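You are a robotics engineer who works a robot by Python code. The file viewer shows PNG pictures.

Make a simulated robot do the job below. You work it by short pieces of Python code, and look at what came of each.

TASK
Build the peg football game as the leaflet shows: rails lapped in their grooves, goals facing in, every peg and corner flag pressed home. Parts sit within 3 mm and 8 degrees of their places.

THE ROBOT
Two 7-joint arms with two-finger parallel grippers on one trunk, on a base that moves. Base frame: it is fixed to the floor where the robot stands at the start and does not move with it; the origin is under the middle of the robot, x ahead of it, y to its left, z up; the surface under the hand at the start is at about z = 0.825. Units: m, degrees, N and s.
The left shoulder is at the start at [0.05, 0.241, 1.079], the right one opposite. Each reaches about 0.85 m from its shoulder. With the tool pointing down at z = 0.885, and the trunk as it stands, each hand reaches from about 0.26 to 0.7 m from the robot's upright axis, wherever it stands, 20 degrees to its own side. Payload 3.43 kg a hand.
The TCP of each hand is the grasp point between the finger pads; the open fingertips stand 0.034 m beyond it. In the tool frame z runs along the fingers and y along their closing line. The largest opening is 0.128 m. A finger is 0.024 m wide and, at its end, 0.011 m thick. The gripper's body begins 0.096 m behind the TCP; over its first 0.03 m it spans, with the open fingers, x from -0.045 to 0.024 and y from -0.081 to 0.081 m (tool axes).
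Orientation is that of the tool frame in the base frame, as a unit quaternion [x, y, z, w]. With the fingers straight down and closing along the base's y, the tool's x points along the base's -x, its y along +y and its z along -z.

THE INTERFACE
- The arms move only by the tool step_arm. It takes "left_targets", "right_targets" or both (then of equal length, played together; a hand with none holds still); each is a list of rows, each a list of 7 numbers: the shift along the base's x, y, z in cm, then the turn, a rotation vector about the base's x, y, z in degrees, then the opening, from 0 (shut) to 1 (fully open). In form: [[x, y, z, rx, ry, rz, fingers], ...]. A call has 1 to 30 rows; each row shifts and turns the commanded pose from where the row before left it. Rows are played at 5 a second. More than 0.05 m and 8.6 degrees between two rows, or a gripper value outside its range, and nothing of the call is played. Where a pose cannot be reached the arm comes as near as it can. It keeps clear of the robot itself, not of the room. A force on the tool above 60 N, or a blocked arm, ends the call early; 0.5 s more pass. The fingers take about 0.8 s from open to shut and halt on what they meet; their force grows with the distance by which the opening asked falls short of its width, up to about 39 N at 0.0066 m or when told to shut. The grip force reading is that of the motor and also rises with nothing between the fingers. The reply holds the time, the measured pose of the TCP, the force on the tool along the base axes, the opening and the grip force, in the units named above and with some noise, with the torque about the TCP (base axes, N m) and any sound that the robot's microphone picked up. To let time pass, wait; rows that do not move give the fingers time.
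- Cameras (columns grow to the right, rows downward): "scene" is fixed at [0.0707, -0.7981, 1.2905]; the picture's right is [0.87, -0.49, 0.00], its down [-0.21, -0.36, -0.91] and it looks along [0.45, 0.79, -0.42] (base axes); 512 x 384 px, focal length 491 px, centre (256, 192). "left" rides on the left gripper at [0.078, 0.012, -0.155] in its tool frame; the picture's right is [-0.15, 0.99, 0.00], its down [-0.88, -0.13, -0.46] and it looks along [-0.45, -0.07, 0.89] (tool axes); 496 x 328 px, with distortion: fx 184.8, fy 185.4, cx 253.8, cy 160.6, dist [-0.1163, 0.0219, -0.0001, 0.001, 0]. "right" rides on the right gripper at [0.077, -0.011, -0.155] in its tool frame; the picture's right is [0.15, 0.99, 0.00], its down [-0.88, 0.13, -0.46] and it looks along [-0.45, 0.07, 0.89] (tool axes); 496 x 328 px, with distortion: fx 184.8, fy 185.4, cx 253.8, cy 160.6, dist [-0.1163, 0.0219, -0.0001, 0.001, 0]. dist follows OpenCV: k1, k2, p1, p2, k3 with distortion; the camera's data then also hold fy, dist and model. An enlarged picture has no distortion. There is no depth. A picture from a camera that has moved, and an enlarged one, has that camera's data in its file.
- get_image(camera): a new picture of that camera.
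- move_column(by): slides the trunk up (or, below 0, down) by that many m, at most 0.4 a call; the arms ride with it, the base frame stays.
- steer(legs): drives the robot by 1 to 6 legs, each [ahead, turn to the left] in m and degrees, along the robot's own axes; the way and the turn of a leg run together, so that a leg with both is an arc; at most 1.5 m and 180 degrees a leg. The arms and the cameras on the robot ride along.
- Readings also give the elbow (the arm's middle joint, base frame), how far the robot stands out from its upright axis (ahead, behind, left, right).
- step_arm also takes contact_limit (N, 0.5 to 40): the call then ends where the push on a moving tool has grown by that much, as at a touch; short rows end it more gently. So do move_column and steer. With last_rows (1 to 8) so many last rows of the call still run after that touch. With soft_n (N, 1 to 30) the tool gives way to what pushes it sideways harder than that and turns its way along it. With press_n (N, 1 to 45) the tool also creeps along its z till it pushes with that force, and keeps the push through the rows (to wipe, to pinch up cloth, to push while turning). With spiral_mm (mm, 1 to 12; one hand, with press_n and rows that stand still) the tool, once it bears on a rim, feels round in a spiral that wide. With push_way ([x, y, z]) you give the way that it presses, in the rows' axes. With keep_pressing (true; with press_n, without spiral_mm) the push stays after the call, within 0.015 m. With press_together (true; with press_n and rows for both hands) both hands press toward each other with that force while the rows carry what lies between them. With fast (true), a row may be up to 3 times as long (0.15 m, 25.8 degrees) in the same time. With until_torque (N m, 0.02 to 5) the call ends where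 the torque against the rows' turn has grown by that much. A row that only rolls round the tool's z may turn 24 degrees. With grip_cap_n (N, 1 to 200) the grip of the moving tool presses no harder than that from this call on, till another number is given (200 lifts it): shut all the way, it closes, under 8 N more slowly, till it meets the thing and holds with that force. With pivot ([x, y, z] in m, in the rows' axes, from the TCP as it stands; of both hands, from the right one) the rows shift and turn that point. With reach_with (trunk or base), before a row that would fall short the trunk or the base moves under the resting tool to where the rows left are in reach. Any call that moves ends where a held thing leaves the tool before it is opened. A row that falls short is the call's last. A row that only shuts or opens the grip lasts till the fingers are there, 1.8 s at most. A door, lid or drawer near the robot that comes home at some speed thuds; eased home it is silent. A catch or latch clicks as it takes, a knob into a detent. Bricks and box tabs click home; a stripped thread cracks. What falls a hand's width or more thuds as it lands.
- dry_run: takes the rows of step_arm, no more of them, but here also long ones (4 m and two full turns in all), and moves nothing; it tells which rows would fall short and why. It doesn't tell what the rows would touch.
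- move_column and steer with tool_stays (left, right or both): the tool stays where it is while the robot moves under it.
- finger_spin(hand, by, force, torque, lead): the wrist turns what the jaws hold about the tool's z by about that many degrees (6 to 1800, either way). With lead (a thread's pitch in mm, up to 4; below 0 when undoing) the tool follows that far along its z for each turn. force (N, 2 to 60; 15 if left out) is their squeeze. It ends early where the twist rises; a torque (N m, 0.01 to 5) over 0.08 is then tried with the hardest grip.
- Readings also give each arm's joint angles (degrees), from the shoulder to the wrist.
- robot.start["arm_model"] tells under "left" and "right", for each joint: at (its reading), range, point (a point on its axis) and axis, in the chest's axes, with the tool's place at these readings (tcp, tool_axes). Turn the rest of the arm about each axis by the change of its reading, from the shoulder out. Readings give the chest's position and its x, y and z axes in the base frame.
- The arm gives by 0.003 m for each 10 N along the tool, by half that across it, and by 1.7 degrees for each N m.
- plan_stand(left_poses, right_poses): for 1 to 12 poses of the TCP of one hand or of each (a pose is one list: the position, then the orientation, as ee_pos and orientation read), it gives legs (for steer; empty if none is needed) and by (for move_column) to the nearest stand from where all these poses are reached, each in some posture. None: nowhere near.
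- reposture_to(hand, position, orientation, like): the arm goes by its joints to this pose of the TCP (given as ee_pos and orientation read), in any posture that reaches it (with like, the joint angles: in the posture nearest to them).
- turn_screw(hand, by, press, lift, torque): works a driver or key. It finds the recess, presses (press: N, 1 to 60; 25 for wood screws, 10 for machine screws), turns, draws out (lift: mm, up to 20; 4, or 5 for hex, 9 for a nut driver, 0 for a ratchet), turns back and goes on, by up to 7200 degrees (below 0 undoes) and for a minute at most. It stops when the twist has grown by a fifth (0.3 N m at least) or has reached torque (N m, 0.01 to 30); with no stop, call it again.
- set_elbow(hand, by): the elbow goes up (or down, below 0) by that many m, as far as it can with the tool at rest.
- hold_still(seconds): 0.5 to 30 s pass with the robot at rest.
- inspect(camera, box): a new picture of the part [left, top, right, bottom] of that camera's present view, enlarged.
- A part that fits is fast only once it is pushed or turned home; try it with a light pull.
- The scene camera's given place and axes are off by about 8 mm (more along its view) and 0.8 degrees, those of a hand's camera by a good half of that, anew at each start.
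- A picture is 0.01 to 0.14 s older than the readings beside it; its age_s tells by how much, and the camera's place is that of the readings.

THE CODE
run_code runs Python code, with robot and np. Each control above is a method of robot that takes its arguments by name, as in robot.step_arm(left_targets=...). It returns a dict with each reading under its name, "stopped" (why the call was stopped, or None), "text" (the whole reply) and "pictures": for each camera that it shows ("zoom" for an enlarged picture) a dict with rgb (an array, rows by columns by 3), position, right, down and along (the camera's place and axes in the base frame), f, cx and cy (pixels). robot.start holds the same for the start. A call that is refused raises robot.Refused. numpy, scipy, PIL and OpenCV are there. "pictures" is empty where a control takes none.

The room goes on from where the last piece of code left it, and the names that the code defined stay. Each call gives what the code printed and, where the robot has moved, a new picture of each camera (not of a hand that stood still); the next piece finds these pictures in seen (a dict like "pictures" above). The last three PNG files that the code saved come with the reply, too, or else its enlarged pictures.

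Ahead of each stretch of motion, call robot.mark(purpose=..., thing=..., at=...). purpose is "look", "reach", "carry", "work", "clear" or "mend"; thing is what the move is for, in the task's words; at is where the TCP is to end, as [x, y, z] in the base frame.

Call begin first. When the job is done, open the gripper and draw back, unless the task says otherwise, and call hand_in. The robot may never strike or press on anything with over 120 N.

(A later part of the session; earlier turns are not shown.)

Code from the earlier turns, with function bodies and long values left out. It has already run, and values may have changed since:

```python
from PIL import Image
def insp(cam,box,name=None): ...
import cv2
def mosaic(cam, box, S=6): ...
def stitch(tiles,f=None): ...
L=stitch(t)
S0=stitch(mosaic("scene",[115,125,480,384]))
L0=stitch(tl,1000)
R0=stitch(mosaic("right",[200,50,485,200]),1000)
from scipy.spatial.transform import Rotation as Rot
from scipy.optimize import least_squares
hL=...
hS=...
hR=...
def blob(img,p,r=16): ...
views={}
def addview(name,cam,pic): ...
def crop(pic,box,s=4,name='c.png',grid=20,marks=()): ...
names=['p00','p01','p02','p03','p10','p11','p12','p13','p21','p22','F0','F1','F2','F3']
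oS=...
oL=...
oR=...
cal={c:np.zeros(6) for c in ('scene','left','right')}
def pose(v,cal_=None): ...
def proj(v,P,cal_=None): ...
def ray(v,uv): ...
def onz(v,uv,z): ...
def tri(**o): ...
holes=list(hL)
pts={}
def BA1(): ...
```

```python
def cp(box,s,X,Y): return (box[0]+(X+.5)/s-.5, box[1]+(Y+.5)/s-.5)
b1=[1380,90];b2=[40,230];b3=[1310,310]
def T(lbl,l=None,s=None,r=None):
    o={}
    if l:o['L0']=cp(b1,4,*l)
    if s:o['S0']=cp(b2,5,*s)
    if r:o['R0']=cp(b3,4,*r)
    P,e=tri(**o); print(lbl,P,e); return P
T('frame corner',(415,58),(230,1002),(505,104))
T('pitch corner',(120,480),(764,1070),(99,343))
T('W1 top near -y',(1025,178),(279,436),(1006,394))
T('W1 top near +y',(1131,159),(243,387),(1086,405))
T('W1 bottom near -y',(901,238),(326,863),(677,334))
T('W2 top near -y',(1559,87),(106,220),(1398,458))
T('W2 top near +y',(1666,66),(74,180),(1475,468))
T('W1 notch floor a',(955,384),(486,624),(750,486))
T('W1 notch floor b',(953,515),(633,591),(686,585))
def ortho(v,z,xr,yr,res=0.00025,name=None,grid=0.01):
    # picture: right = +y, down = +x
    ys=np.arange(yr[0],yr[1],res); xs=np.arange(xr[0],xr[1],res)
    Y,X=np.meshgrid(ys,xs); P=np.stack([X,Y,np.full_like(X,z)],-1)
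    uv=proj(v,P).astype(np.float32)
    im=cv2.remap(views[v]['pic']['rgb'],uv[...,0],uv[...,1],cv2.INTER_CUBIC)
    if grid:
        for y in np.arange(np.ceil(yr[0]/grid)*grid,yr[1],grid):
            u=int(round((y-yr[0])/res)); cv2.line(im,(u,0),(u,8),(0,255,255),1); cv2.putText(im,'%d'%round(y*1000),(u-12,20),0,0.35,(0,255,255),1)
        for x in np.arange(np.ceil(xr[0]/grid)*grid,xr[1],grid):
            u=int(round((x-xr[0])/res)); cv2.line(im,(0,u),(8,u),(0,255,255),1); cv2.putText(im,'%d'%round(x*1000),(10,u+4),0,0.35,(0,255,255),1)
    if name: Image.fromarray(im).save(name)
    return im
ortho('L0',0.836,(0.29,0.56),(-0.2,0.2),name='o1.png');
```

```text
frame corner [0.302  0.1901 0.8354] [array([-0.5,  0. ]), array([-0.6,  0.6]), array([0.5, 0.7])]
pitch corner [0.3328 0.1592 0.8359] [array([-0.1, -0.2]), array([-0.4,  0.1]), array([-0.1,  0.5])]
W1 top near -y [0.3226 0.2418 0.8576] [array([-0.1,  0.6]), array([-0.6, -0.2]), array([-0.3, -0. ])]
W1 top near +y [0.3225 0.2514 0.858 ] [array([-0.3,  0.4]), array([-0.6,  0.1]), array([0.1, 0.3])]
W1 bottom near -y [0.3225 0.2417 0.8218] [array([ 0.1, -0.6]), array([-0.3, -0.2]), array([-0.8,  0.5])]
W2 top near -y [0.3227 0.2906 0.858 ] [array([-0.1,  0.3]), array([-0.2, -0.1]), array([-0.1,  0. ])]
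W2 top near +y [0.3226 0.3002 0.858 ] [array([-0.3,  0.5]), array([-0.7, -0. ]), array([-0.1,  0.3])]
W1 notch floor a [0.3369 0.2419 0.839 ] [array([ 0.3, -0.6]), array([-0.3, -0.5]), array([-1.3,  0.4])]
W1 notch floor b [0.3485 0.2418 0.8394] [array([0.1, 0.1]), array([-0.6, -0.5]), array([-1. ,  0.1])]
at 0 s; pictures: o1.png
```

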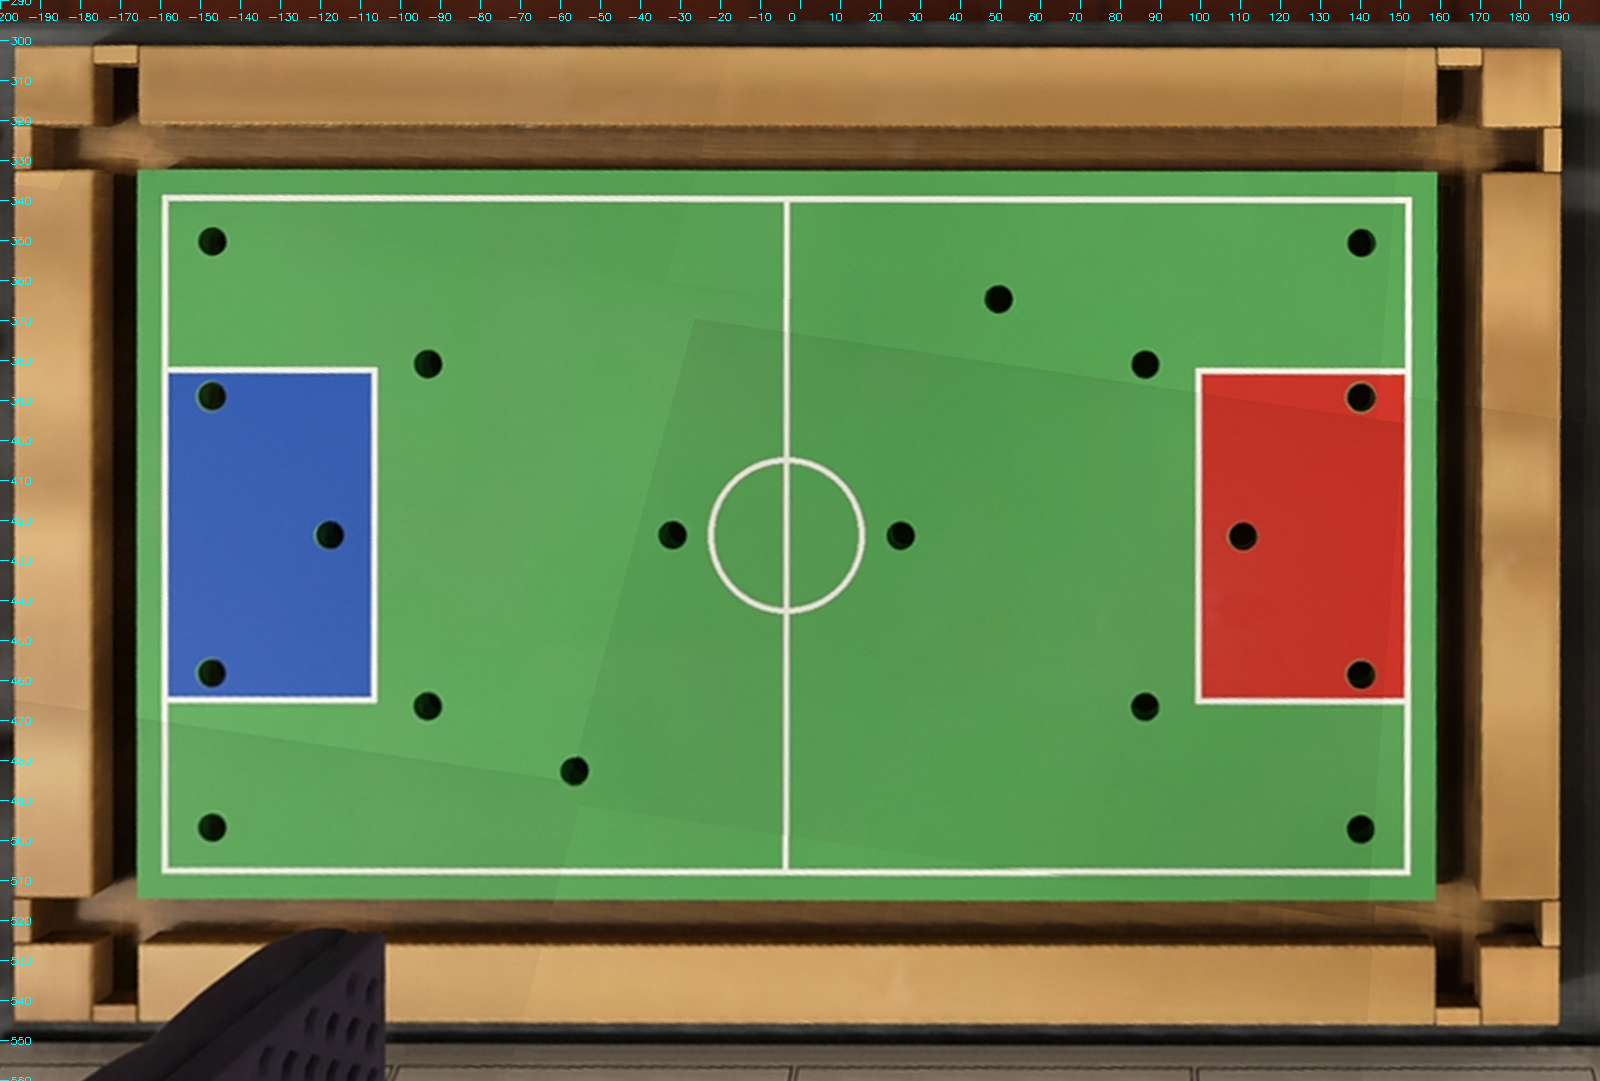

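```python
ortho('L0',0.858,(0.30,0.72),(0.2,0.43),res=0.0003,name='o1.png');
ortho('R0',0.858,(0.30,0.72),(0.2,0.43),res=0.0003,name='o2.png');
addview('Sl','scene',L)
print(tri(S0=(1311,273),R0=(665,969)))
print(tri(Sl=(455,558),L0=(1132,996)), tri(Sl=(633,651),L0=(917,1022)),tri(Sl=(303,473),L0=(1355,970),R0=(1056,1014)))
print(tri(Sl=(150,787),L0=(1322,739),R0=(983,784)),tri(Sl=(285,895),L0=(1130,764),R0=(812,762)))
```

```text
(array([ 0.6274, -0.1074,  0.94  ]), [array([-2.9,  1.2]), array([-1.1,  1.8])])
(array([ 0.6291, -0.0043,  0.9384]), [array([-0.4,  0.3]), array([-0.1,  0.4])]) (array([ 0.6289, -0.1064,  0.9395]), [array([-1.2,  1. ]), array([-0.2,  1.1])]) (array([0.629 , 0.0987, 0.939 ]), [array([-1. ,  0.8]), array([-0.2,  0.5]), array([0.1, 0.5])])
(array([0.5627, 0.0992, 0.8239]), [array([-2.7, -1.6]), array([0.7, 0.5]), array([-2.8, -0.1])]) (array([ 0.5623, -0.0034,  0.8231]), [array([-1.3, -1.8]), array([0.9, 0.3]), array([-2. , -0.7])])
at 0 s; pictures: o1.png, o2.png
```

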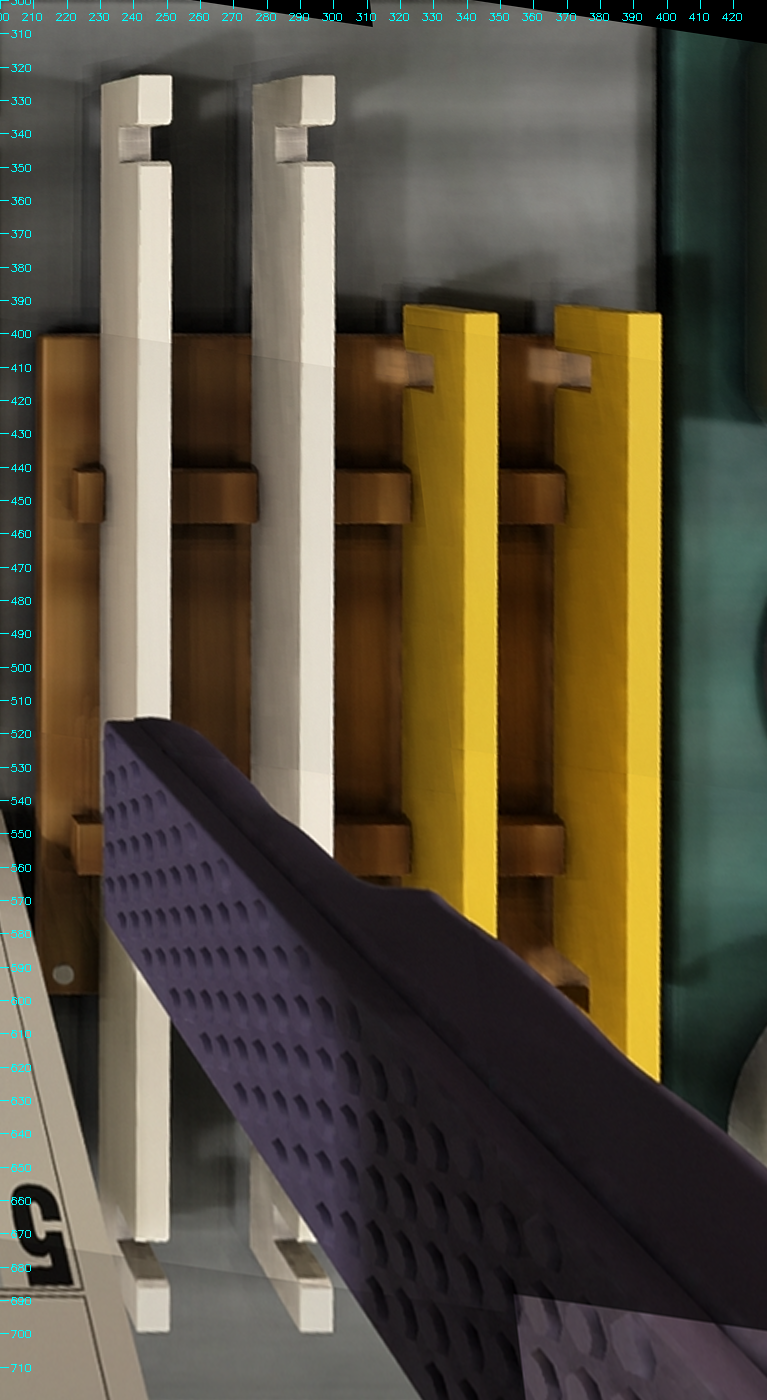

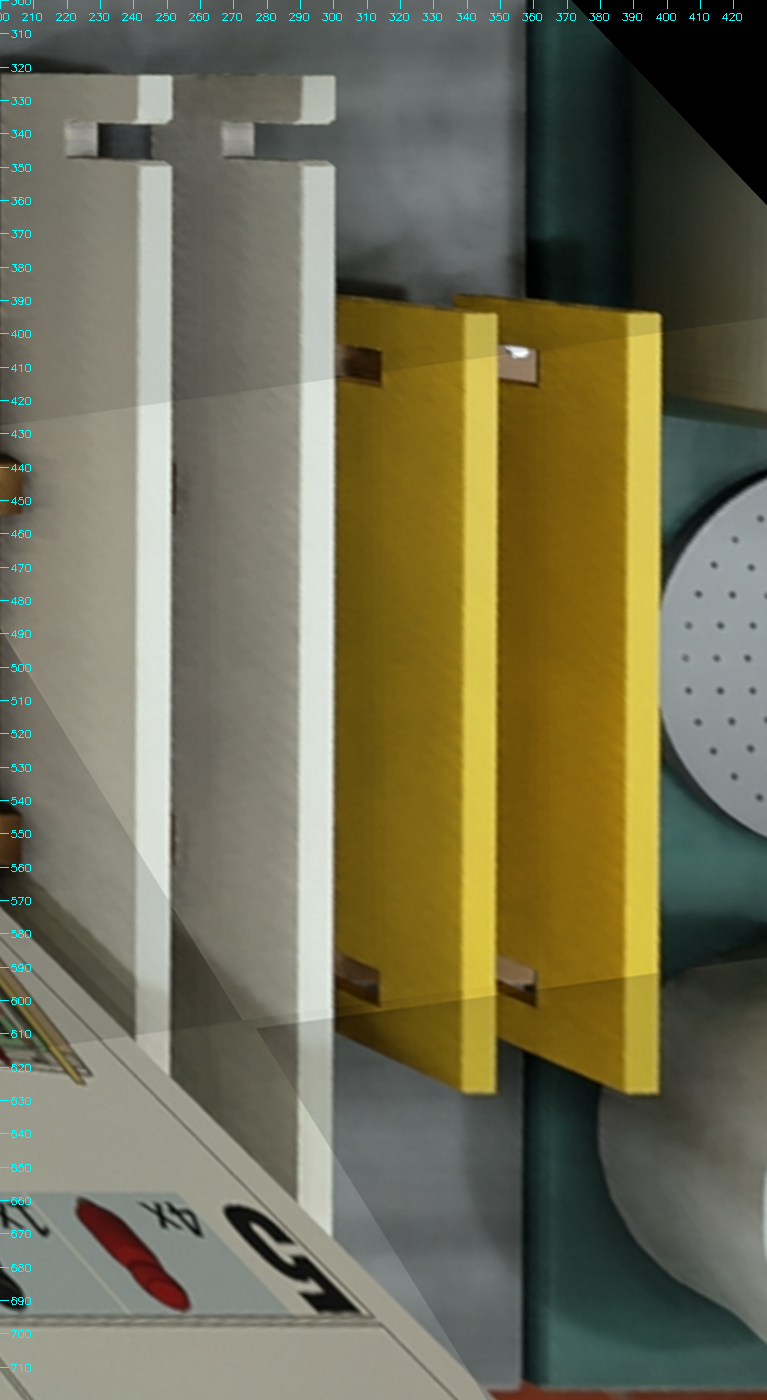

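```python
for i in range(4):
    r=robot.get_image(camera='left')
    print(list(r.keys()) if i==0 else '', r['text'][:300])
for i in range(4):
    r=robot.hold_still(seconds=0.5)
    print(r['left_ee_pos'],r['left_orientation'],r['right_ee_pos'],r['right_orientation'],r['robot x, y, heading'],r['chest position'],r['left_joint angles'])
    p=robot.get_image(camera='left')['pictures']['left']; print(p['position'],p['right'],p['along'])
print(r['text'])
```

```text
['stopped', 'text', 'taken', 'pictures'] taken
 taken
 taken
 taken
[0.4328, 0.079, 1.1644] [0.001, 1.0, 0.0, 0.0] [0.4038, -0.3137, 1.1534] [0.0, 1.0, 0.001, 0.0] [-0.0017, -0.0018, -0.4] [-0.0011, -0.0002, 1.0798] [127.2, 15.8, -85.2, 68.8, 120.5, -115.2, 61.6]
[0.3549 0.0895 1.3196] [0.1461 0.9893 0.0013] [ 0.4501 -0.0652 -0.8906]
[0.4328, 0.079, 1.1644] [0.001, 1.0, 0.0, 0.0] [0.4038, -0.3138, 1.1533] [0.0, 1.0, 0.001, 0.0] [-0.0017, -0.0018, -0.4] [-0.0011, -0.0002, 1.0799] [127.3, 15.8, -85.2, 68.8, 120.5, -115.2, 61.6]
[0.3549 0.0895 1.3196] [0.1463 0.9892 0.0013] [ 0.4502 -0.0653 -0.8906]
[0.4328, 0.079, 1.1644] [0.001, 1.0, 0.0, 0.0] [0.4038, -0.3137, 1.1534] [0.0, 1.0, 0.001, 0.0] [-0.0017, -0.0018, -0.4] [-0.0011, -0.0002, 1.0798] [127.3, 15.8, -85.2, 68.8, 120.5, -115.2, 61.6]
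[0.3549 0.0895 1.3196] [0.1463 0.9892 0.0013] [ 0.4502 -0.0653 -0.8905]
[0.4328, 0.079, 1.1644] [0.001, 1.0, 0.0, 0.0] [0.4038, -0.3137, 1.1534] [0.0, 1.0, 0.001, 0.0] [-0.0017, -0.0018, -0.4] [-0.0011, -0.0002, 1.0798] [127.3, 15.8, -85.2, 68.8, 120.5, -115.2, 61.6]
[0.3549 0.0895 1.3196] [0.1462 0.9892 0.0013] [ 0.4502 -0.0653 -0.8905]
time_s: 2.0
left_ee_pos: [0.4328, 0.079, 1.1644]
left_orientation: [0.001, 1.0, 0.0, 0.0]
left_wrist_force: [0.3, 0.1, 0.5]
left_mean force: [-0.25, -0.04, 0.24]
left_wrist_torque: [-0.03, 0.02, 0.03]
left_opening: 0.1282
left_finger_force: 0.1
left_joint angles: [127.3, 15.8, -85.2, 68.8, 120.5, -115.2, 61.6]
left_elbow: [0.2905, 0.3047, 1.2645]
right_ee_pos: [0.4038, -0.3137, 1.1534]
right_orientation: [0.0, 1.0, 0.001, 0.0]
right_wrist_force: [0.5, 0.5, 0.3]
right_mean force: [0.14, 0.12, 0.23]
right_wrist_torque: [-0.01, -0.01, -0.05]
right_opening: 0.1279
right_finger_force: 0.2
right_joint angles: [-20.9, 137.3, 46.3, 84.9, -46.2, 105.7, -150.7]
right_elbow: [0.1494, -0.4403, 1.2966]
trunk travel left (down, up): [-0.25, 0.151]
robot x, y, heading: [-0.0017, -0.0018, -0.4]
stands out: [0.479, 0.28, 0.371, 0.514]
chest position: [-0.0011, -0.0002, 1.0798]
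chest axes: [[1.0, 0.0, 0.0], [0.0, 1.0, 0.0], [0.0, 0.0, 1.0]]
at 2 s; pictures: scene
```

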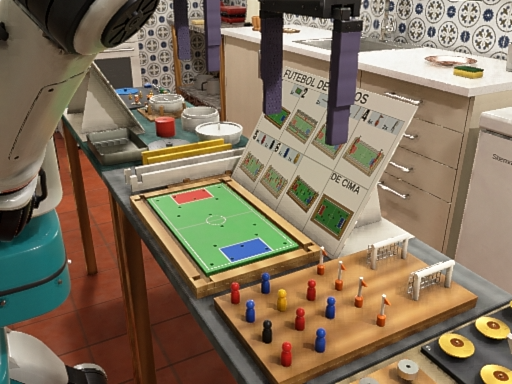

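```python
def q2R(q): return Rot.from_quat(q).as_matrix()
st=robot.start
for h,vn in (('left','L0'),('right','R0')):
    Rt=q2R(st[h+'_orientation']); pt=np.array(st[h+'_ee_pos'])
    v=views[vn]; v['tcp']=(Rt,pt)
    print(h,Rt.T@(v['p']-pt),'\n',(Rt.T@v['R']).T)
def tipmarks(vn,h,op=0.128,rd=None):
    rd=rd or st
    Rt=q2R(rd[h+'_orientation']); pt=np.array(rd[h+'_ee_pos'])
    P=[[x,s*(op/2+t),z] for s in(1,-1) for x in(.012,-.012) for t in (0,0.011) for z in (.034,)]
    return proj(vn,pt+np.array(P)@Rt.T)
m=tipmarks('L0','left'); print(m)
a=crop(L0,[820,690,1020,890],4,None,marks=m); b=crop(L0,[1560,600,1760,800],4,None,marks=m)
Image.fromarray(np.hstack([a,b])).save('c1.png')
Sf=stitch(mosaic("scene",[165,0,370,130])); addview('Sf','scene',Sf)
crop(Sf,[0,0,1300,900],1,'c2.png',grid=100,marks=np.r_[tipmarks('Sf','left'),tipmarks('Sf','right')]);
```

```text
left [ 0.0779  0.0103 -0.1552] 
 [[-0.1443  0.9895 -0.0013]
 [-0.8811 -0.1291 -0.4549]
 [-0.4503 -0.0645  0.8905]]
right [ 0.0796 -0.012  -0.1558] 
 [[ 0.1461  0.9893 -0.0005]
 [-0.8807  0.1298 -0.4556]
 [-0.4506  0.067   0.8902]]
[[1585.5241  629.3226]
 [1645.9041  620.9398]
 [1584.1448  748.0286]
 [1641.1528  740.575 ]
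 [ 917.6808  722.0413]
 [ 863.1164  729.6167]
 [ 951.8543  830.6991]
 [ 900.0529  837.472 ]]
at 2 s; pictures: c1.png, c2.png
```

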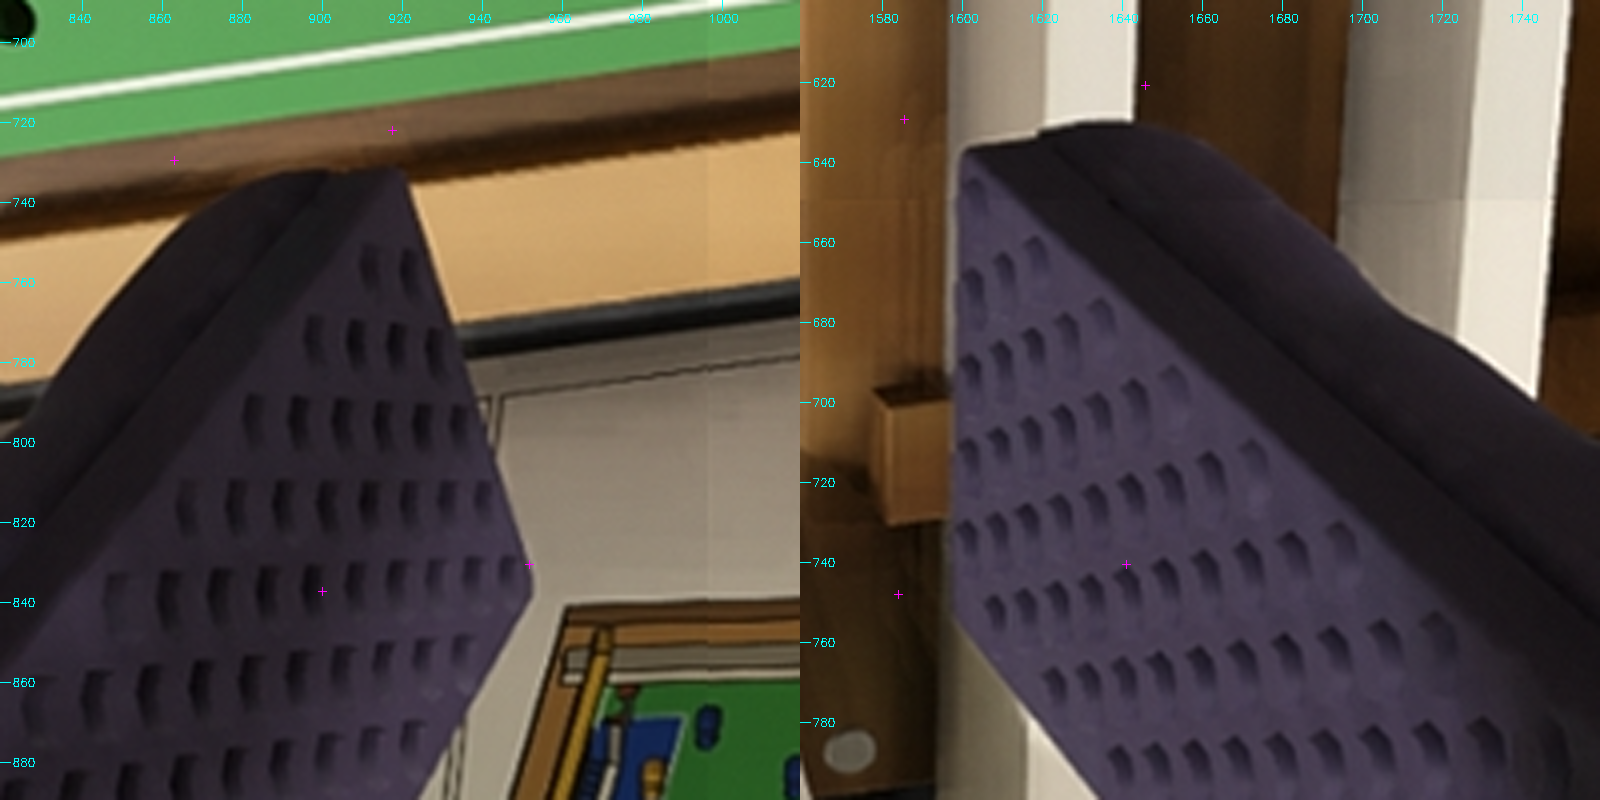

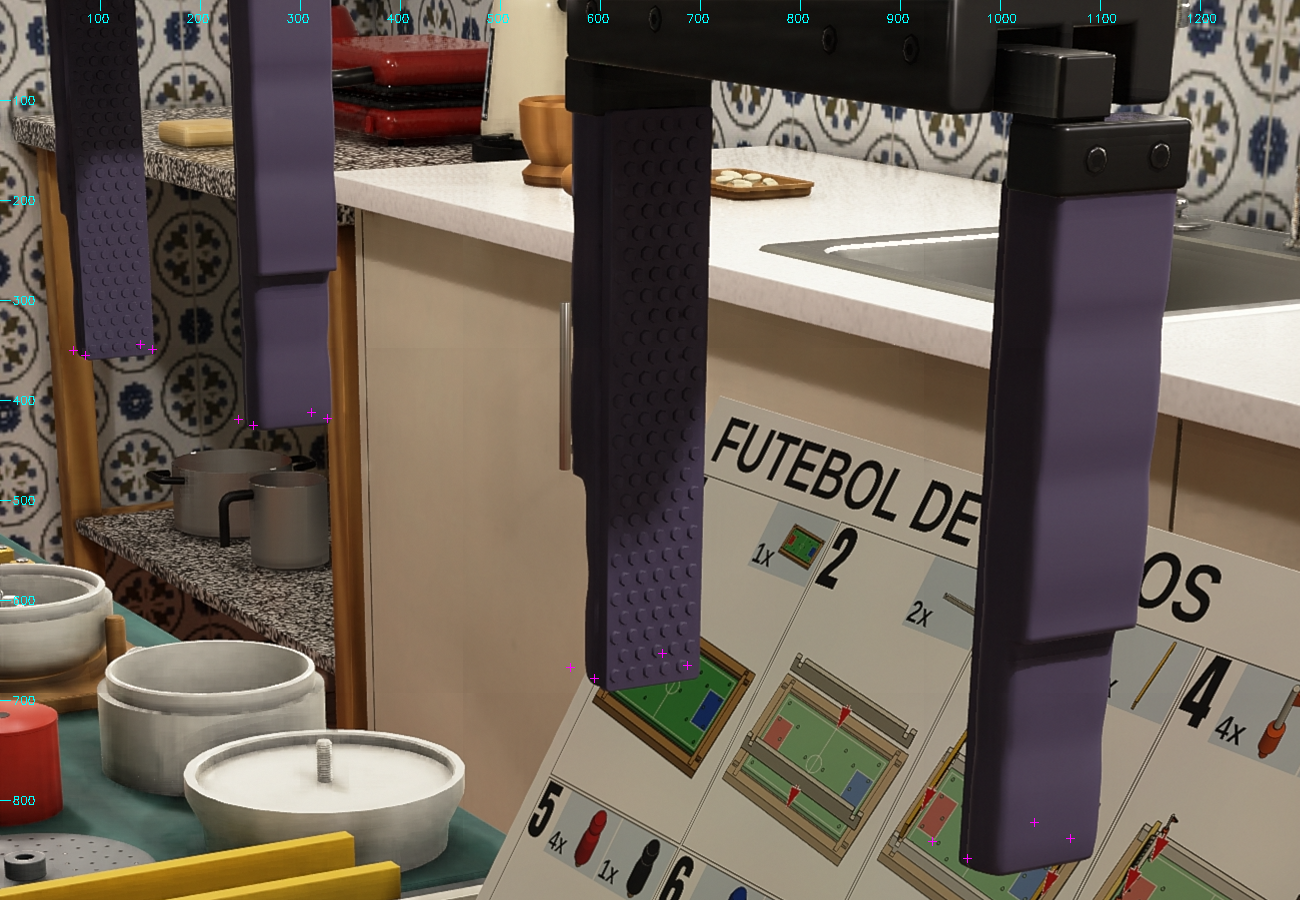

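```python
a=crop(Sf,[570,640,730,710],5,None);b=crop(Sf,[945,815,1105,885],5,None)
c=crop(Sf,[50,310,210,380],5,None);d=crop(Sf,[210,380,370,450],5,None)
Image.fromarray(np.vstack([np.hstack([a,b]),np.hstack([c,d])])).save('c1.png')
Rf=stitch(mosaic("right",[150,115,215,175]),1000); addview('Rf','right',Rf); print(Rf['rgb'].shape)
m=tipmarks('Rf','right');m2=tipmarks('R0','right');print(m,m2)
a=crop(Rf,[m[4][0]-120,m[4][1]-40,m[4][0]-120+200,m[4][1]-40+200],4,None,marks=m); b=crop(R0,[520,600,720,800],4,None,marks=m2)
Image.fromarray(a).save('c2.png');Image.fromarray(b).save('c3.png')
```

```text
(589, 477, 3)
[[882.0916 188.5046]
 [932.1529 195.1764]
 [852.5986 286.4812]
 [900.3267 292.4951]
 [271.9742 107.1933]
 [217.0499  99.8735]
 [272.2533 213.3559]
 [220.1301 206.7882]] [[611.0966 640.1689]
 [661.1578 646.841 ]
 [581.6031 738.1452]
 [629.331  744.1594]
 [  0.9797 558.8535]
 [-53.9446 551.5333]
 [  1.2582 665.0162]
 [-50.8651 658.4481]]
at 2 s; pictures: c1.png, c2.png, c3.png
```

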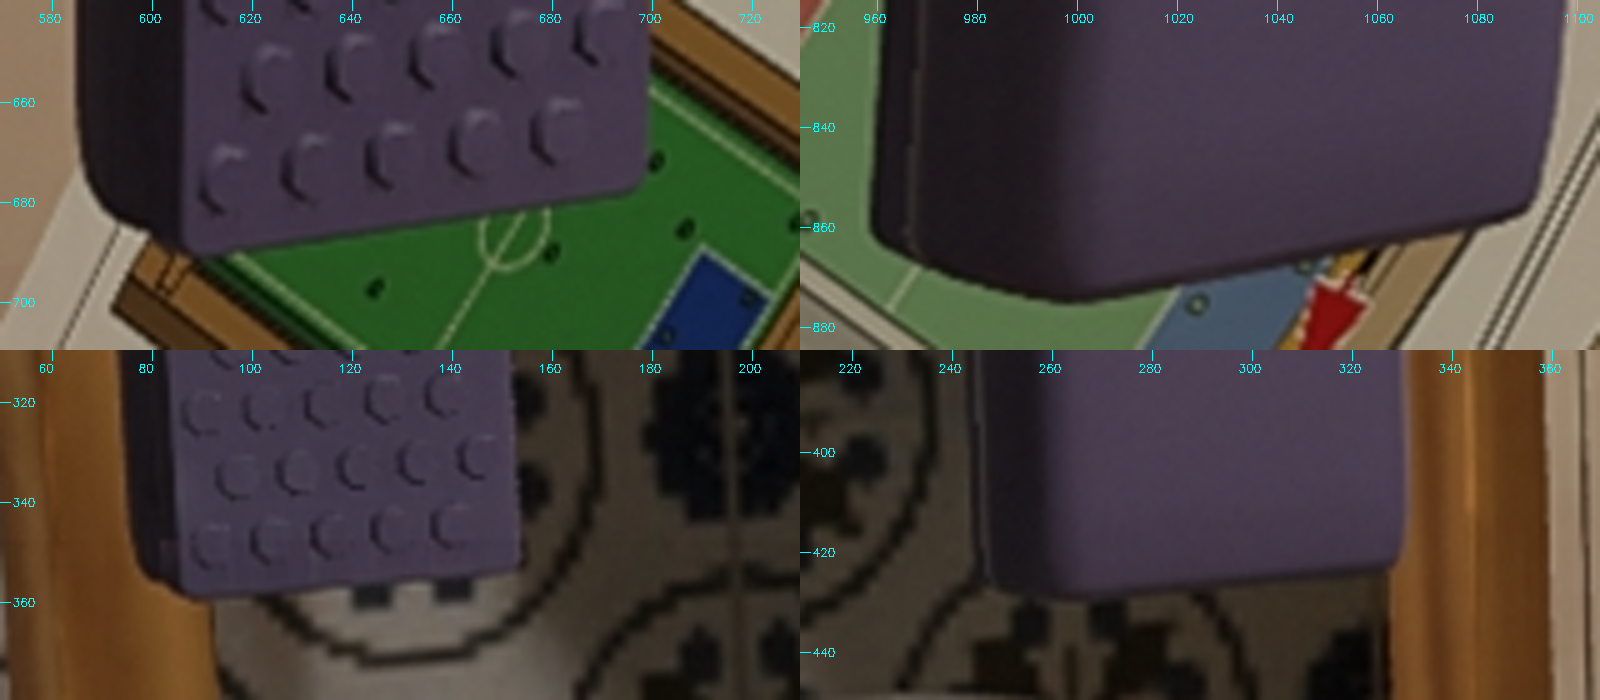

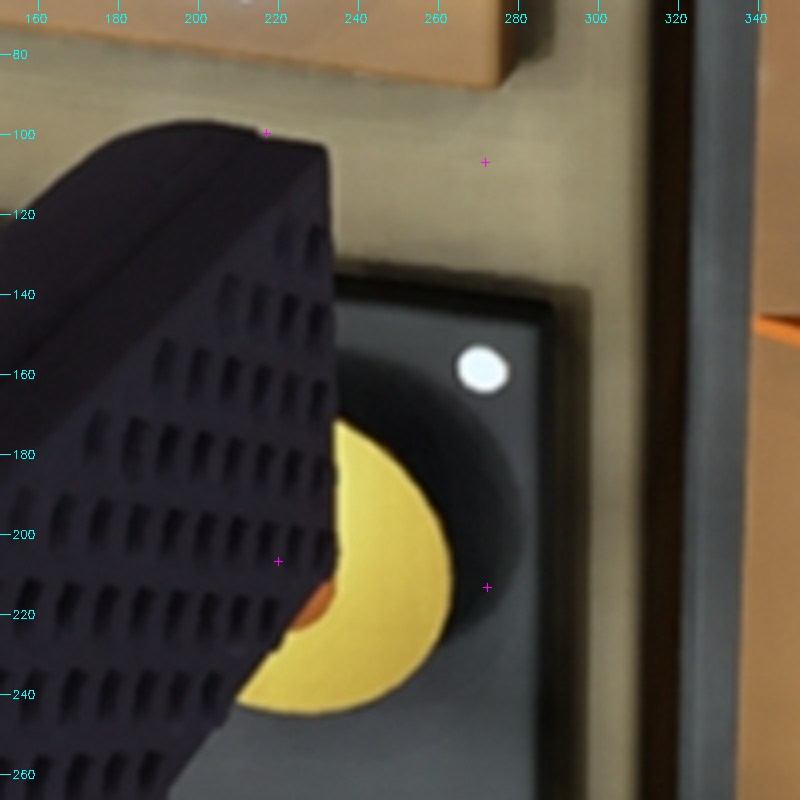

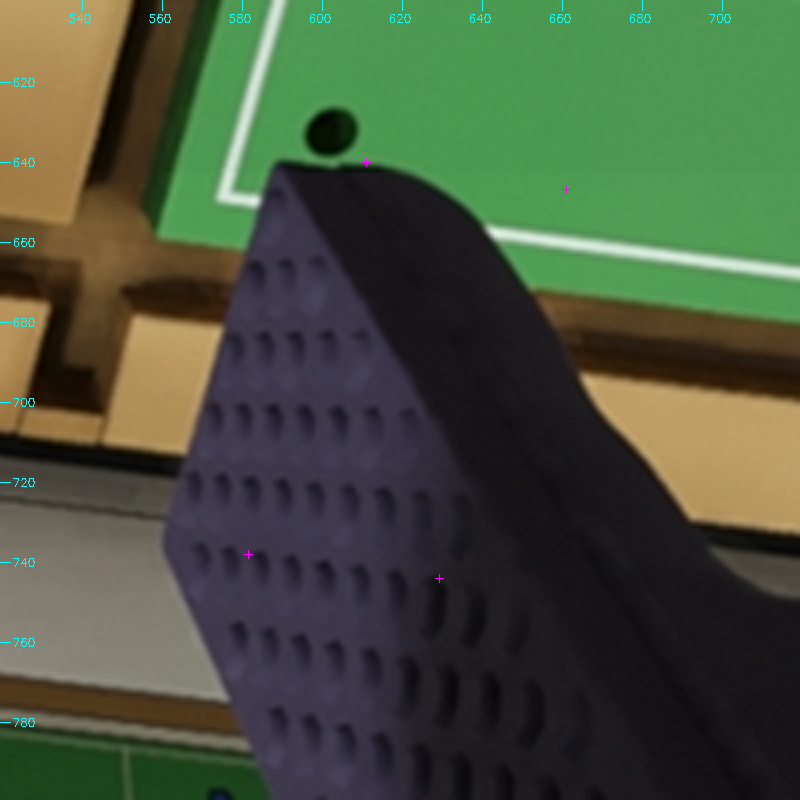

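```python
def tcp_of(rd,h): return (q2R(rd[h+'_orientation']),np.array(rd[h+'_ee_pos']),rd[h+'_opening'])
fobs=[] # view, tcp, side(y), end(x), uv, sigma
tl_,tr_=tcp_of(st,'left'),tcp_of(st,'right')
for vn,t_,sy,sx,uv in [('Sf',tr_,1,1,(606.3,691.5)),('Sf',tr_,1,-1,(698.8,678)),('Sf',tr_,-1,1,(958,863.5)),('Sf',tl_,1,1,(85.5,360)),('Sf',tl_,1,-1,(154,354)),('Sf',tl_,-1,1,(245,426)),
   ('L0',tl_,1,1,(1599.3,636)),('L0',tl_,1,-1,(1597,743)),('L0',tl_,-1,1,(920.3,731)),('L0',tl_,-1,-1,(954,838)),
   ('R0',tr_,1,1,(588.8,639)),('R0',tr_,1,-1,(560,736)),('Rf',tr_,-1,1,(232.5,102.5)),('Rf',tr_,-1,-1,(234.5,210))]:
    fobs.append((vn,t_,sy,sx,np.array(uv,float),1.5))
fg=np.zeros(3)
def fpt(t_,sy,sx,g): return t_[1]+t_[0]@np.array([sx*(.012+g[0]),sy*(t_[2]/2+g[1]),.034+g[2]])
def BA(verbose=True,dsig=(0.0002,0.03)):
    global fg
    keys=[k for k in pts]
    vs=[n for n,v in views.items() if v['obs'] and v['cam']!='scene']
    def unpack(x):
        c={'scene':x[0:6],'left':x[6:12],'right':x[12:18]}; g=x[18:21]
        P={k:x[21+3*i:24+3*i] for i,k in enumerate(keys)}
        o=21+3*len(keys)
        for i,n in enumerate(vs): views[n]['d']=x[o+6*i:o+6*i+6]
        return c,g,P
    def res(x):
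        c,g,P=unpack(x); r=[]
        for n,v in views.items():
            ks=[k for k in v['obs'] if k in P]
            if not ks: continue
            w=np.array([1/0.3 if k in holes else 1/1.5 for k in ks])*v.get('w',1)
            r.append(((proj(v,np.array([P[k] for k in ks]),c)-np.array([v['obs'][k] for k in ks]))*w[:,None]).ravel())
        for vn,t_,sy,sx,uv,sg in fobs: r.append((proj(vn,fpt(t_,sy,sx,g),c)-uv)/sg)
        r.append(g/np.array([.001,.0007,.0007]))
        for n in vs: r.append(views[n]['d']/np.r_[[dsig[0]]*3,[np.radians(dsig[1])]*3])
        r.append(c['scene']/np.r_[.005,.005,.008,[np.radians(.5)]*3])
        for h in('left','right'): r.append(c[h]/np.r_[.003,.003,.005,[np.radians(.3)]*3])
        z=np.array([P[k][2] for k in holes]); r.append((z-z.mean())/0.0001)
        z=np.array([P[k][2] for k in names[:10]]); r.append((z-z.mean())/0.0005)
        return np.concatenate(r)
    x0=np.r_[cal['scene'],cal['left'],cal['right'],fg,np.concatenate([pts[k] for k in keys]),np.concatenate([views[n].get('d',np.zeros(6)) for n in vs])]
    s=least_squares(res,x0,x_scale=0.001)
    c,g,P=unpack(s.x); cal.update(c); pts.update(P); fg=g
    if verbose:
        print('cost',s.cost,len(s.fun),'fg',g*1000)
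        for k in cal: print(k,cal[k][:3]*1000,np.degrees(cal[k][3:]))
        for n in vs: print(n,views[n]['d'][:3]*1000,np.degrees(views[n]['d'][3:]))
        print('fing',[tuple(np.round(proj(vn,fpt(t_,sy,sx,g))-uv,1).tolist()) for vn,t_,sy,sx,uv,sg in fobs])
        for k in ('fBn','fRn','fBf','fRf','p00','p03','F0','F3'): print(k,pts[k])
BA()
```

```text
cost 46.16353657821568 279 fg [-0.3436  0.8206 -0.0073]
scene [ 3.7348 -8.7941  7.9356] [ 0.1343 -0.6949 -0.3562]
left [-2.2174  0.4133  9.4439] [-0.3824 -0.1066 -0.0847]
right [ 8.9988 -3.1158 -5.3446] [-0.258   0.1649  0.2896]
L0 [ 0.007  -0.011  -0.0126] [-0.0019 -0.0036  0.0003]
R0 [-0.0273 -0.1191  0.062 ] [-0.0102 -0.0042 -0.0071]
fing [(0.8, 0.3), (-0.3, 0.0), (2.0, -0.1), (0.7, -0.9), (-1.1, -0.7), (-0.8, -0.0), (0.1, -1.4), (0.2, 6.9), (-0.3, -2.3), (-0.7, -3.8), (-0.3, -0.0), (0.6, -0.8), (0.8, 1.4), (1.0, -1.5)]
fBn [ 0.3503 -0.1437  0.8429]
fRn [0.3506 0.1385 0.843 ]
fBf [ 0.4944 -0.1439  0.8429]
fRf [0.4948 0.1384 0.843 ]
p00 [ 0.3422 -0.2481  0.8657]
p03 [ 0.342  -0.3916  0.8657]
F0 [ 0.4983 -0.2479  0.8876]
F3 [ 0.4984 -0.3917  0.8873]
at 2 s; pictures: none, as the robot has not moved
```

```python
fobs[7]=(fobs[7][0],fobs[7][1],1,-1,np.array([1597,749.]),2.5); fobs[9]=(fobs[9][0],fobs[9][1],-1,-1,np.array([954,835.]),2.5)
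BA()
for lbl,a in (('W1 top near -y',((1025,178),(279,436),(1006,394))),('W1 top near +y',((1131,159),(243,387),(1086,405))),('W1 bot',((901,238),(326,863),(677,334))),('W2 top near -y',((1559,87),(106,220),(1398,458))),('W2 +y',((1666,66),(74,180),(1475,468)))): T(lbl,*a)
print('W1 far',onz('L0',(1611,957),0.8645),onz('L0',(1630,954),0.8645))
R_DOWN=np.array([[-1,0,0],[0,1,0],[0,0,-1.]])
def Ryaw(d): return Rot.from_euler('z',d,degrees=True).as_matrix()@R_DOWN
state={'rd':r}
def cur(h):
    rd=state['rd']; return np.array(rd[h+'_ee_pos']),q2R(rd[h+'_orientation'])
grip={'left':1.0,'right':1.0}
def path(h,wps,v=0.035,w=7.5,blend=0.04,acc=3,start=None,nmin=1):
    """wps: list of (pos,R or None,opening or None). Rounded corners, eased ends. Gives rows and poses."""
    p0,R0_=start or cur(h)
    nodes=[np.r_[p0,0,0,0,grip[h]]]; Rl=R0_
    for wp in wps:
        p,Rw,o=(list(wp)+[None,None])[:3]
        if Rw is not None: Rl=Rw
        rv=Rot.from_matrix(Rl@R0_.T).as_rotvec(degrees=True)
        if np.linalg.norm(rv)>1 and np.linalg.norm(rv-nodes[-1][3:6])>np.linalg.norm(rv*(1-360/np.linalg.norm(rv))-nodes[-1][3:6]): rv=rv*(1-360/np.linalg.norm(rv))
        nodes.append(np.r_[p,rv,nodes[-1][6] if o is None else o])
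    nodes=np.array(nodes); dense=[nodes[0]]
    for i in range(1,len(nodes)-1):
        a,b,c=nodes[i-1:i+2]
        la=np.linalg.norm(b[:3]-a[:3])+1e-9; lc=np.linalg.norm(c[:3]-b[:3])+1e-9
        A=b+(a-b)*min(.5,blend/la); C=b+(c-b)*min(.5,blend/lc)
        for t in np.linspace(0,1,15): dense.append((1-t)**2*A+2*t*(1-t)*b+t*t*C)
    dense.append(nodes[-1]); dense=np.array(dense)
    dd=np.diff(dense,axis=0)
    s=np.r_[0,np.cumsum(np.maximum(np.maximum(np.linalg.norm(dd[:,:3],axis=1)/v,np.linalg.norm(dd[:,3:6],axis=1)/w),np.abs(dd[:,6])/0.25)+1e-9)]
    n=nmin
    while True:
        k=np.arange(n); prof=np.minimum(1,np.minimum((k+.7)/acc,(n-k-.4)/acc))
        if prof.sum()>=s[-1] or (acc<=1 and n>=s[-1]): break
        n+=1
    ss=np.cumsum(prof)/prof.sum()*s[-1]
    X=np.stack([np.interp(ss,s,dense[:,j]) for j in range(7)],1)
    rows=[];pp=nodes[0];poses=[]
    for x in X:
        dr=(Rot.from_rotvec(x[3:6],degrees=True)*Rot.from_rotvec(pp[3:6],degrees=True).inv()).as_rotvec(degrees=True)
        rows.append([float(q) for q in np.r_[(x[:3]-pp[:3])*100,dr,np.clip(x[6],0,1)]]); pp=x
        poses.append((x[:3],Rot.from_rotvec(x[3:6],degrees=True).as_matrix()@R0_))
    return rows,poses
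def yawof(R): 
    return Rot.from_matrix(R@R_DOWN.T).as_euler('xyz',degrees=True)
def show(rd,hs=('left','right')):
    if rd.get('stopped'): print('STOPPED',rd['stopped'])
    for h in hs:
        print(h,rd[h+'_ee_pos'],np.round(yawof(q2R(rd[h+'_orientation'])),2),'F',rd.get(h+'_mean force',rd[h+'_wrist_force']),'T',rd[h+'_wrist_torque'],'op',rd[h+'_opening'],rd[h+'_finger_force'],'j',rd[h+'_joint angles'])
    known=('time_s','left_','right_','trunk','robot x','stands','chest')
    ex=[l for l in rd['text'].split('\n') if not l.startswith(known)]
    print('t',rd['time_s'],'chest',rd['chest position'],ex)
def play(h,rows,quiet=False,**kw):
    for i in range(0,len(rows),30):
        rd=robot.step_arm(**{h+'_targets':rows[i:i+30]},**kw); state['rd']=rd; grip[h]=rows[i:i+30][-1][6]
        if rd.get('stopped'): break
    if not quiet: show(rd,(h,))
    return rd
def dry(h,wps):
    p,Rc=cur(h); rows=[]
    for pw,Rw in wps:
        rows.append([float(q) for q in np.r_[(np.array(pw)-p)*100,Rot.from_matrix(Rw@Rc.T).as_rotvec(degrees=True),0.3]]); p,Rc=np.array(pw),Rw
    print(robot.dry_run(**{h+'_targets':rows})['text'])
dry('left',[((0.507,0.243,0.93),Ryaw(0)),((0.507,0.243,0.879),Ryaw(0)),((0.507,0.243,0.95),Ryaw(0)),((0.47,0.15,0.95),Ryaw(50)),((0.518,0,0.92),Ryaw(90)),((0.518,0,0.88),Ryaw(90)),((0.507,0.29,0.93),Ryaw(0)),((0.507,0.29,0.88),Ryaw(0)),((0.42,0.15,0.95),Ryaw(50)),((0.328,0,0.92),Ryaw(90)),((0.328,0,0.88),Ryaw(90)),((0.507,0.387,0.93),Ryaw(0)),((0.507,0.387,0.88),Ryaw(0)),((0.42,-0.168,0.94),Ryaw(0)),((0.42,-0.168,0.88),Ryaw(0))])
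```

```text
cost 30.11288077368971 279 fg [-0.2391  0.7908 -0.0188]
scene [ 4.2619 -8.869   8.3685] [ 0.1348 -0.737  -0.3744]
left [-2.0942  0.1238  9.5672] [-0.384  -0.1319 -0.1467]
right [ 8.9626 -3.1611 -5.301 ] [-0.2642  0.1802  0.2497]
L0 [ 0.006  -0.0103 -0.0134] [-0.0024 -0.0035  0.0007]
R0 [ 0.0008 -0.1146  0.0684] [-0.01   -0.0065 -0.0059]
fing [(0.3, 0.4), (0.1, -0.0), (1.1, 0.2), (1.0, -1.1), (-0.1, -0.9), (-0.7, -0.2), (0.3, -0.1), (0.2, 3.2), (-0.5, -1.8), (-0.8, 0.7), (-0.3, -0.4), (0.3, -0.3), (0.8, 0.8), (0.9, -1.2)]
fBn [ 0.3503 -0.1439  0.8431]
fRn [0.3504 0.1382 0.8432]
fBf [ 0.4943 -0.1439  0.8432]
fRf [0.4944 0.1382 0.8432]
p00 [ 0.3422 -0.2482  0.8659]
p03 [ 0.3421 -0.3916  0.866 ]
F0 [ 0.4983 -0.2479  0.8878]
F3 [ 0.4984 -0.3916  0.8876]
W1 top near -y [0.3227 0.2379 0.8645] [array([-0.2,  0.8]), array([-0.6, -0.1]), array([-0.1, -0.1])]
W1 top near +y [0.3226 0.2472 0.8649] [array([-0.4,  0.6]), array([-0.7,  0.2]), array([0.3, 0.3])]
W1 bot [0.3227 0.2378 0.8293] [array([ 0.1, -0.5]), array([-0.3, -0.2]), array([-0.7,  0.5])]
W2 top near -y [0.3227 0.2858 0.8649] [array([-0.2,  0.5]), array([-0.3, -0. ]), array([ 0.1, -0.1])]
W2 +y [0.3226 0.2952 0.8649] [array([-0.4,  0.7]), array([-0.7,  0. ]), array([0.1, 0.2])]
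W1 far [0.6927 0.2372 0.8645] [0.6922 0.2472 0.8645]
left hand would fall short: row 14, 15 (row 14: the arm would meet the robot's body; short by 0.024 m and 0.0 degrees; no clear posture reaches the last pose from here; it does with the tool turned by [-15.0, 0.0, 0.0] degrees about the base axes; with reach_with the robot looks for a place from which the rows are in reach)
at 2 s; pictures: scene
```

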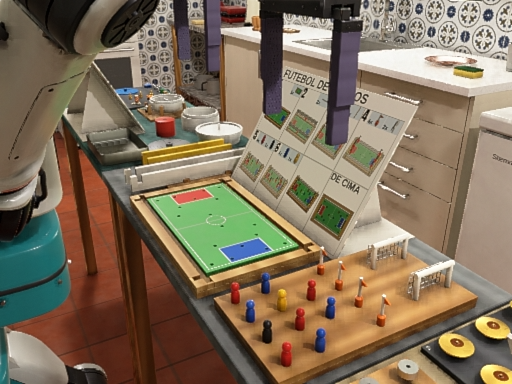

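```python
robot.mark(purpose="reach",thing="first white side rail",at=[0.5076,0.2425,0.879])
rows,_=path('left',[((0.5076,0.2425,0.99),Ryaw(0),0.3),((0.5076,0.2425,0.925),Ryaw(0),0.28)],blend=0.05)
print(len(rows))
rd=play('left',rows)
def snap(name,cam,box,f=None):
    pic=stitch(mosaic(cam,box),f); v=addview(name,cam,pic)
    if cam!='scene':
        v['tcp']=tcp_of(state['rd'],cam); Rt,pt,_=v['tcp']
        print(name,'cam in tool',Rt.T@(v['p']-pt),(Rt.T@v['R']).T[0],(Rt.T@v['R']).T[2])
    return v
v=snap('L1','left',[0,0,496,215],800); Image.fromarray(v['pic']['rgb']).save('c1.png'); print(v['pic']['rgb'].shape)
```

```text
12
left [0.5087, 0.2438, 0.9261] [0.   0.11 0.11] F [-0.9, 0.1, -0.7] T [0.02, 0.01, -0.01] op 0.0369 0.1 j [112.3, 42.1, -107.6, 87.9, 106.6, -88.6, 43.2]
t 4.9 chest [0.0008, -0.001, 1.077] ["left joints allow a turn about the tool's z of: [210.0, -130.0]"]
L1 cam in tool [ 0.0776  0.0105 -0.1541] [-0.1461  0.9893  0.    ] [-0.4495 -0.0664  0.8908]
(1296, 2542, 3)
at 5 s; pictures: scene, left
```

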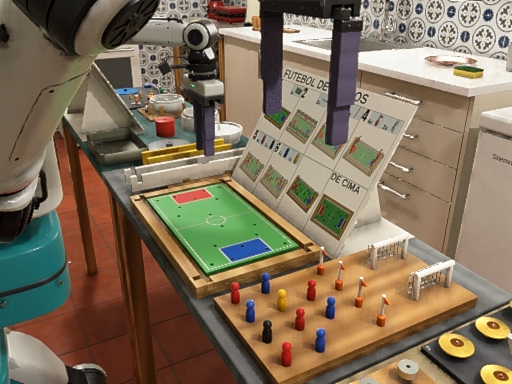

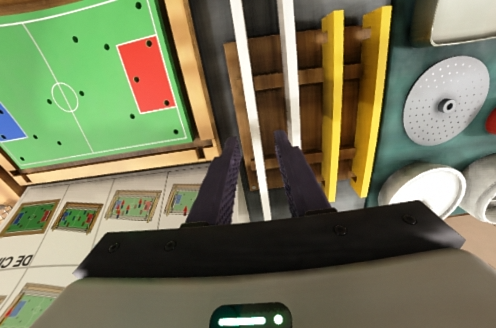

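```python
def still(t=0.5):
    rd=robot.hold_still(seconds=t); state['rd']=rd; return rd
rd=still(); show(rd)
v=snap('L1','left',[0,0,496,215],800)
def autoholes(vn,tol=14,skip=(),verbose=True):
    v=views[vn]; im=v['pic']['rgb']; out={}
    for k in holes:
        if k in skip: continue
        uv=proj(v,pts[k]); th=np.linspace(0,2*np.pi,16)
        ring=proj(v,pts[k]+0.0035*np.c_[np.cos(th),np.sin(th),0*th]); ext=np.abs(ring-uv).max()
        el=cv2.fitEllipse(ring.astype(np.float32))[1]
        r_=int(ext*1.45+6)
        if not(r_+1<uv[0]<im.shape[1]-r_-2 and r_+1<uv[1]<im.shape[0]-r_-2): continue
        try:
            q,ab=blob(im,uv,r_); q,ab=blob(im,q,int(ext*1.3+3))
        except Exception as e: continue
        ok=np.linalg.norm(q-uv)<tol and abs(ab[0]/el[0]-1)<0.14 and abs(ab[1]/el[1]-1)<0.1
        if verbose: print(k,np.round(q-uv,1),np.round(np.array(ab)/el,2),ok,end=' | ')
        if ok: out[k]=q
    v['obs'].update(out); print('\n',vn,len(out),'holes'); return out
autoholes('L1')
crop(views['L1']['pic'],[0,0,1600,1100],1,'c1.png',grid=100,marks=[proj('L1',pts[k]) for k in holes]+list(tipmarks('L1','left',rd['left_opening'],rd)));
```

```text
left [0.5086, 0.2439, 0.9261] [-0.11  0.11  0.11] F [0.42, -0.54, -0.15] T [-0.01, 0.02, 0.01] op 0.0369 0.0 j [112.3, 42.1, -107.6, 88.0, 106.6, -88.6, 43.2]
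right [0.4038, -0.3137, 1.1534] [0.11 0.   0.  ] F [-0.03, -0.43, -0.06] T [0.02, 0.01, 0.0] op 0.1279 0.0 j [-20.9, 137.5, 46.3, 84.6, -46.1, 105.9, -150.8]
t 5.4 chest [0.0008, -0.001, 1.077] []
L1 cam in tool [ 0.0776  0.0101 -0.1541] [-0.146   0.9893 -0.0013] [-0.4494 -0.0651  0.891 ]
fRn [1.7 5.7] [0.98 0.99] True | fBf [2.8 2. ] [0.98 0.99] True | fRf [0.2 3.1] [0.99 0.99] True | gRn [1.  4.7] [0.99 1.  ] True | gRf [-0.1  3.5] [0.99 1.  ] True | kR [0.5 3.5] [0.99 0.98] True | dBf [2.9 2.2] [0.98 0.99] True | dRn [2.3 4.6] [0.98 0.98] True | dRf [0.8 3.1] [0.98 0.99] True | cB [3.  3.2] [0.99 0.99] True | cR [2.1 3.2] [0.98 1.  ] True | wB [3.2 4.7] [0.98 0.99] True | wR [2.2 2.4] [0.99 1.  ] True | 
 L1 13 holes
at 5 s; pictures: scene, c1.png
```

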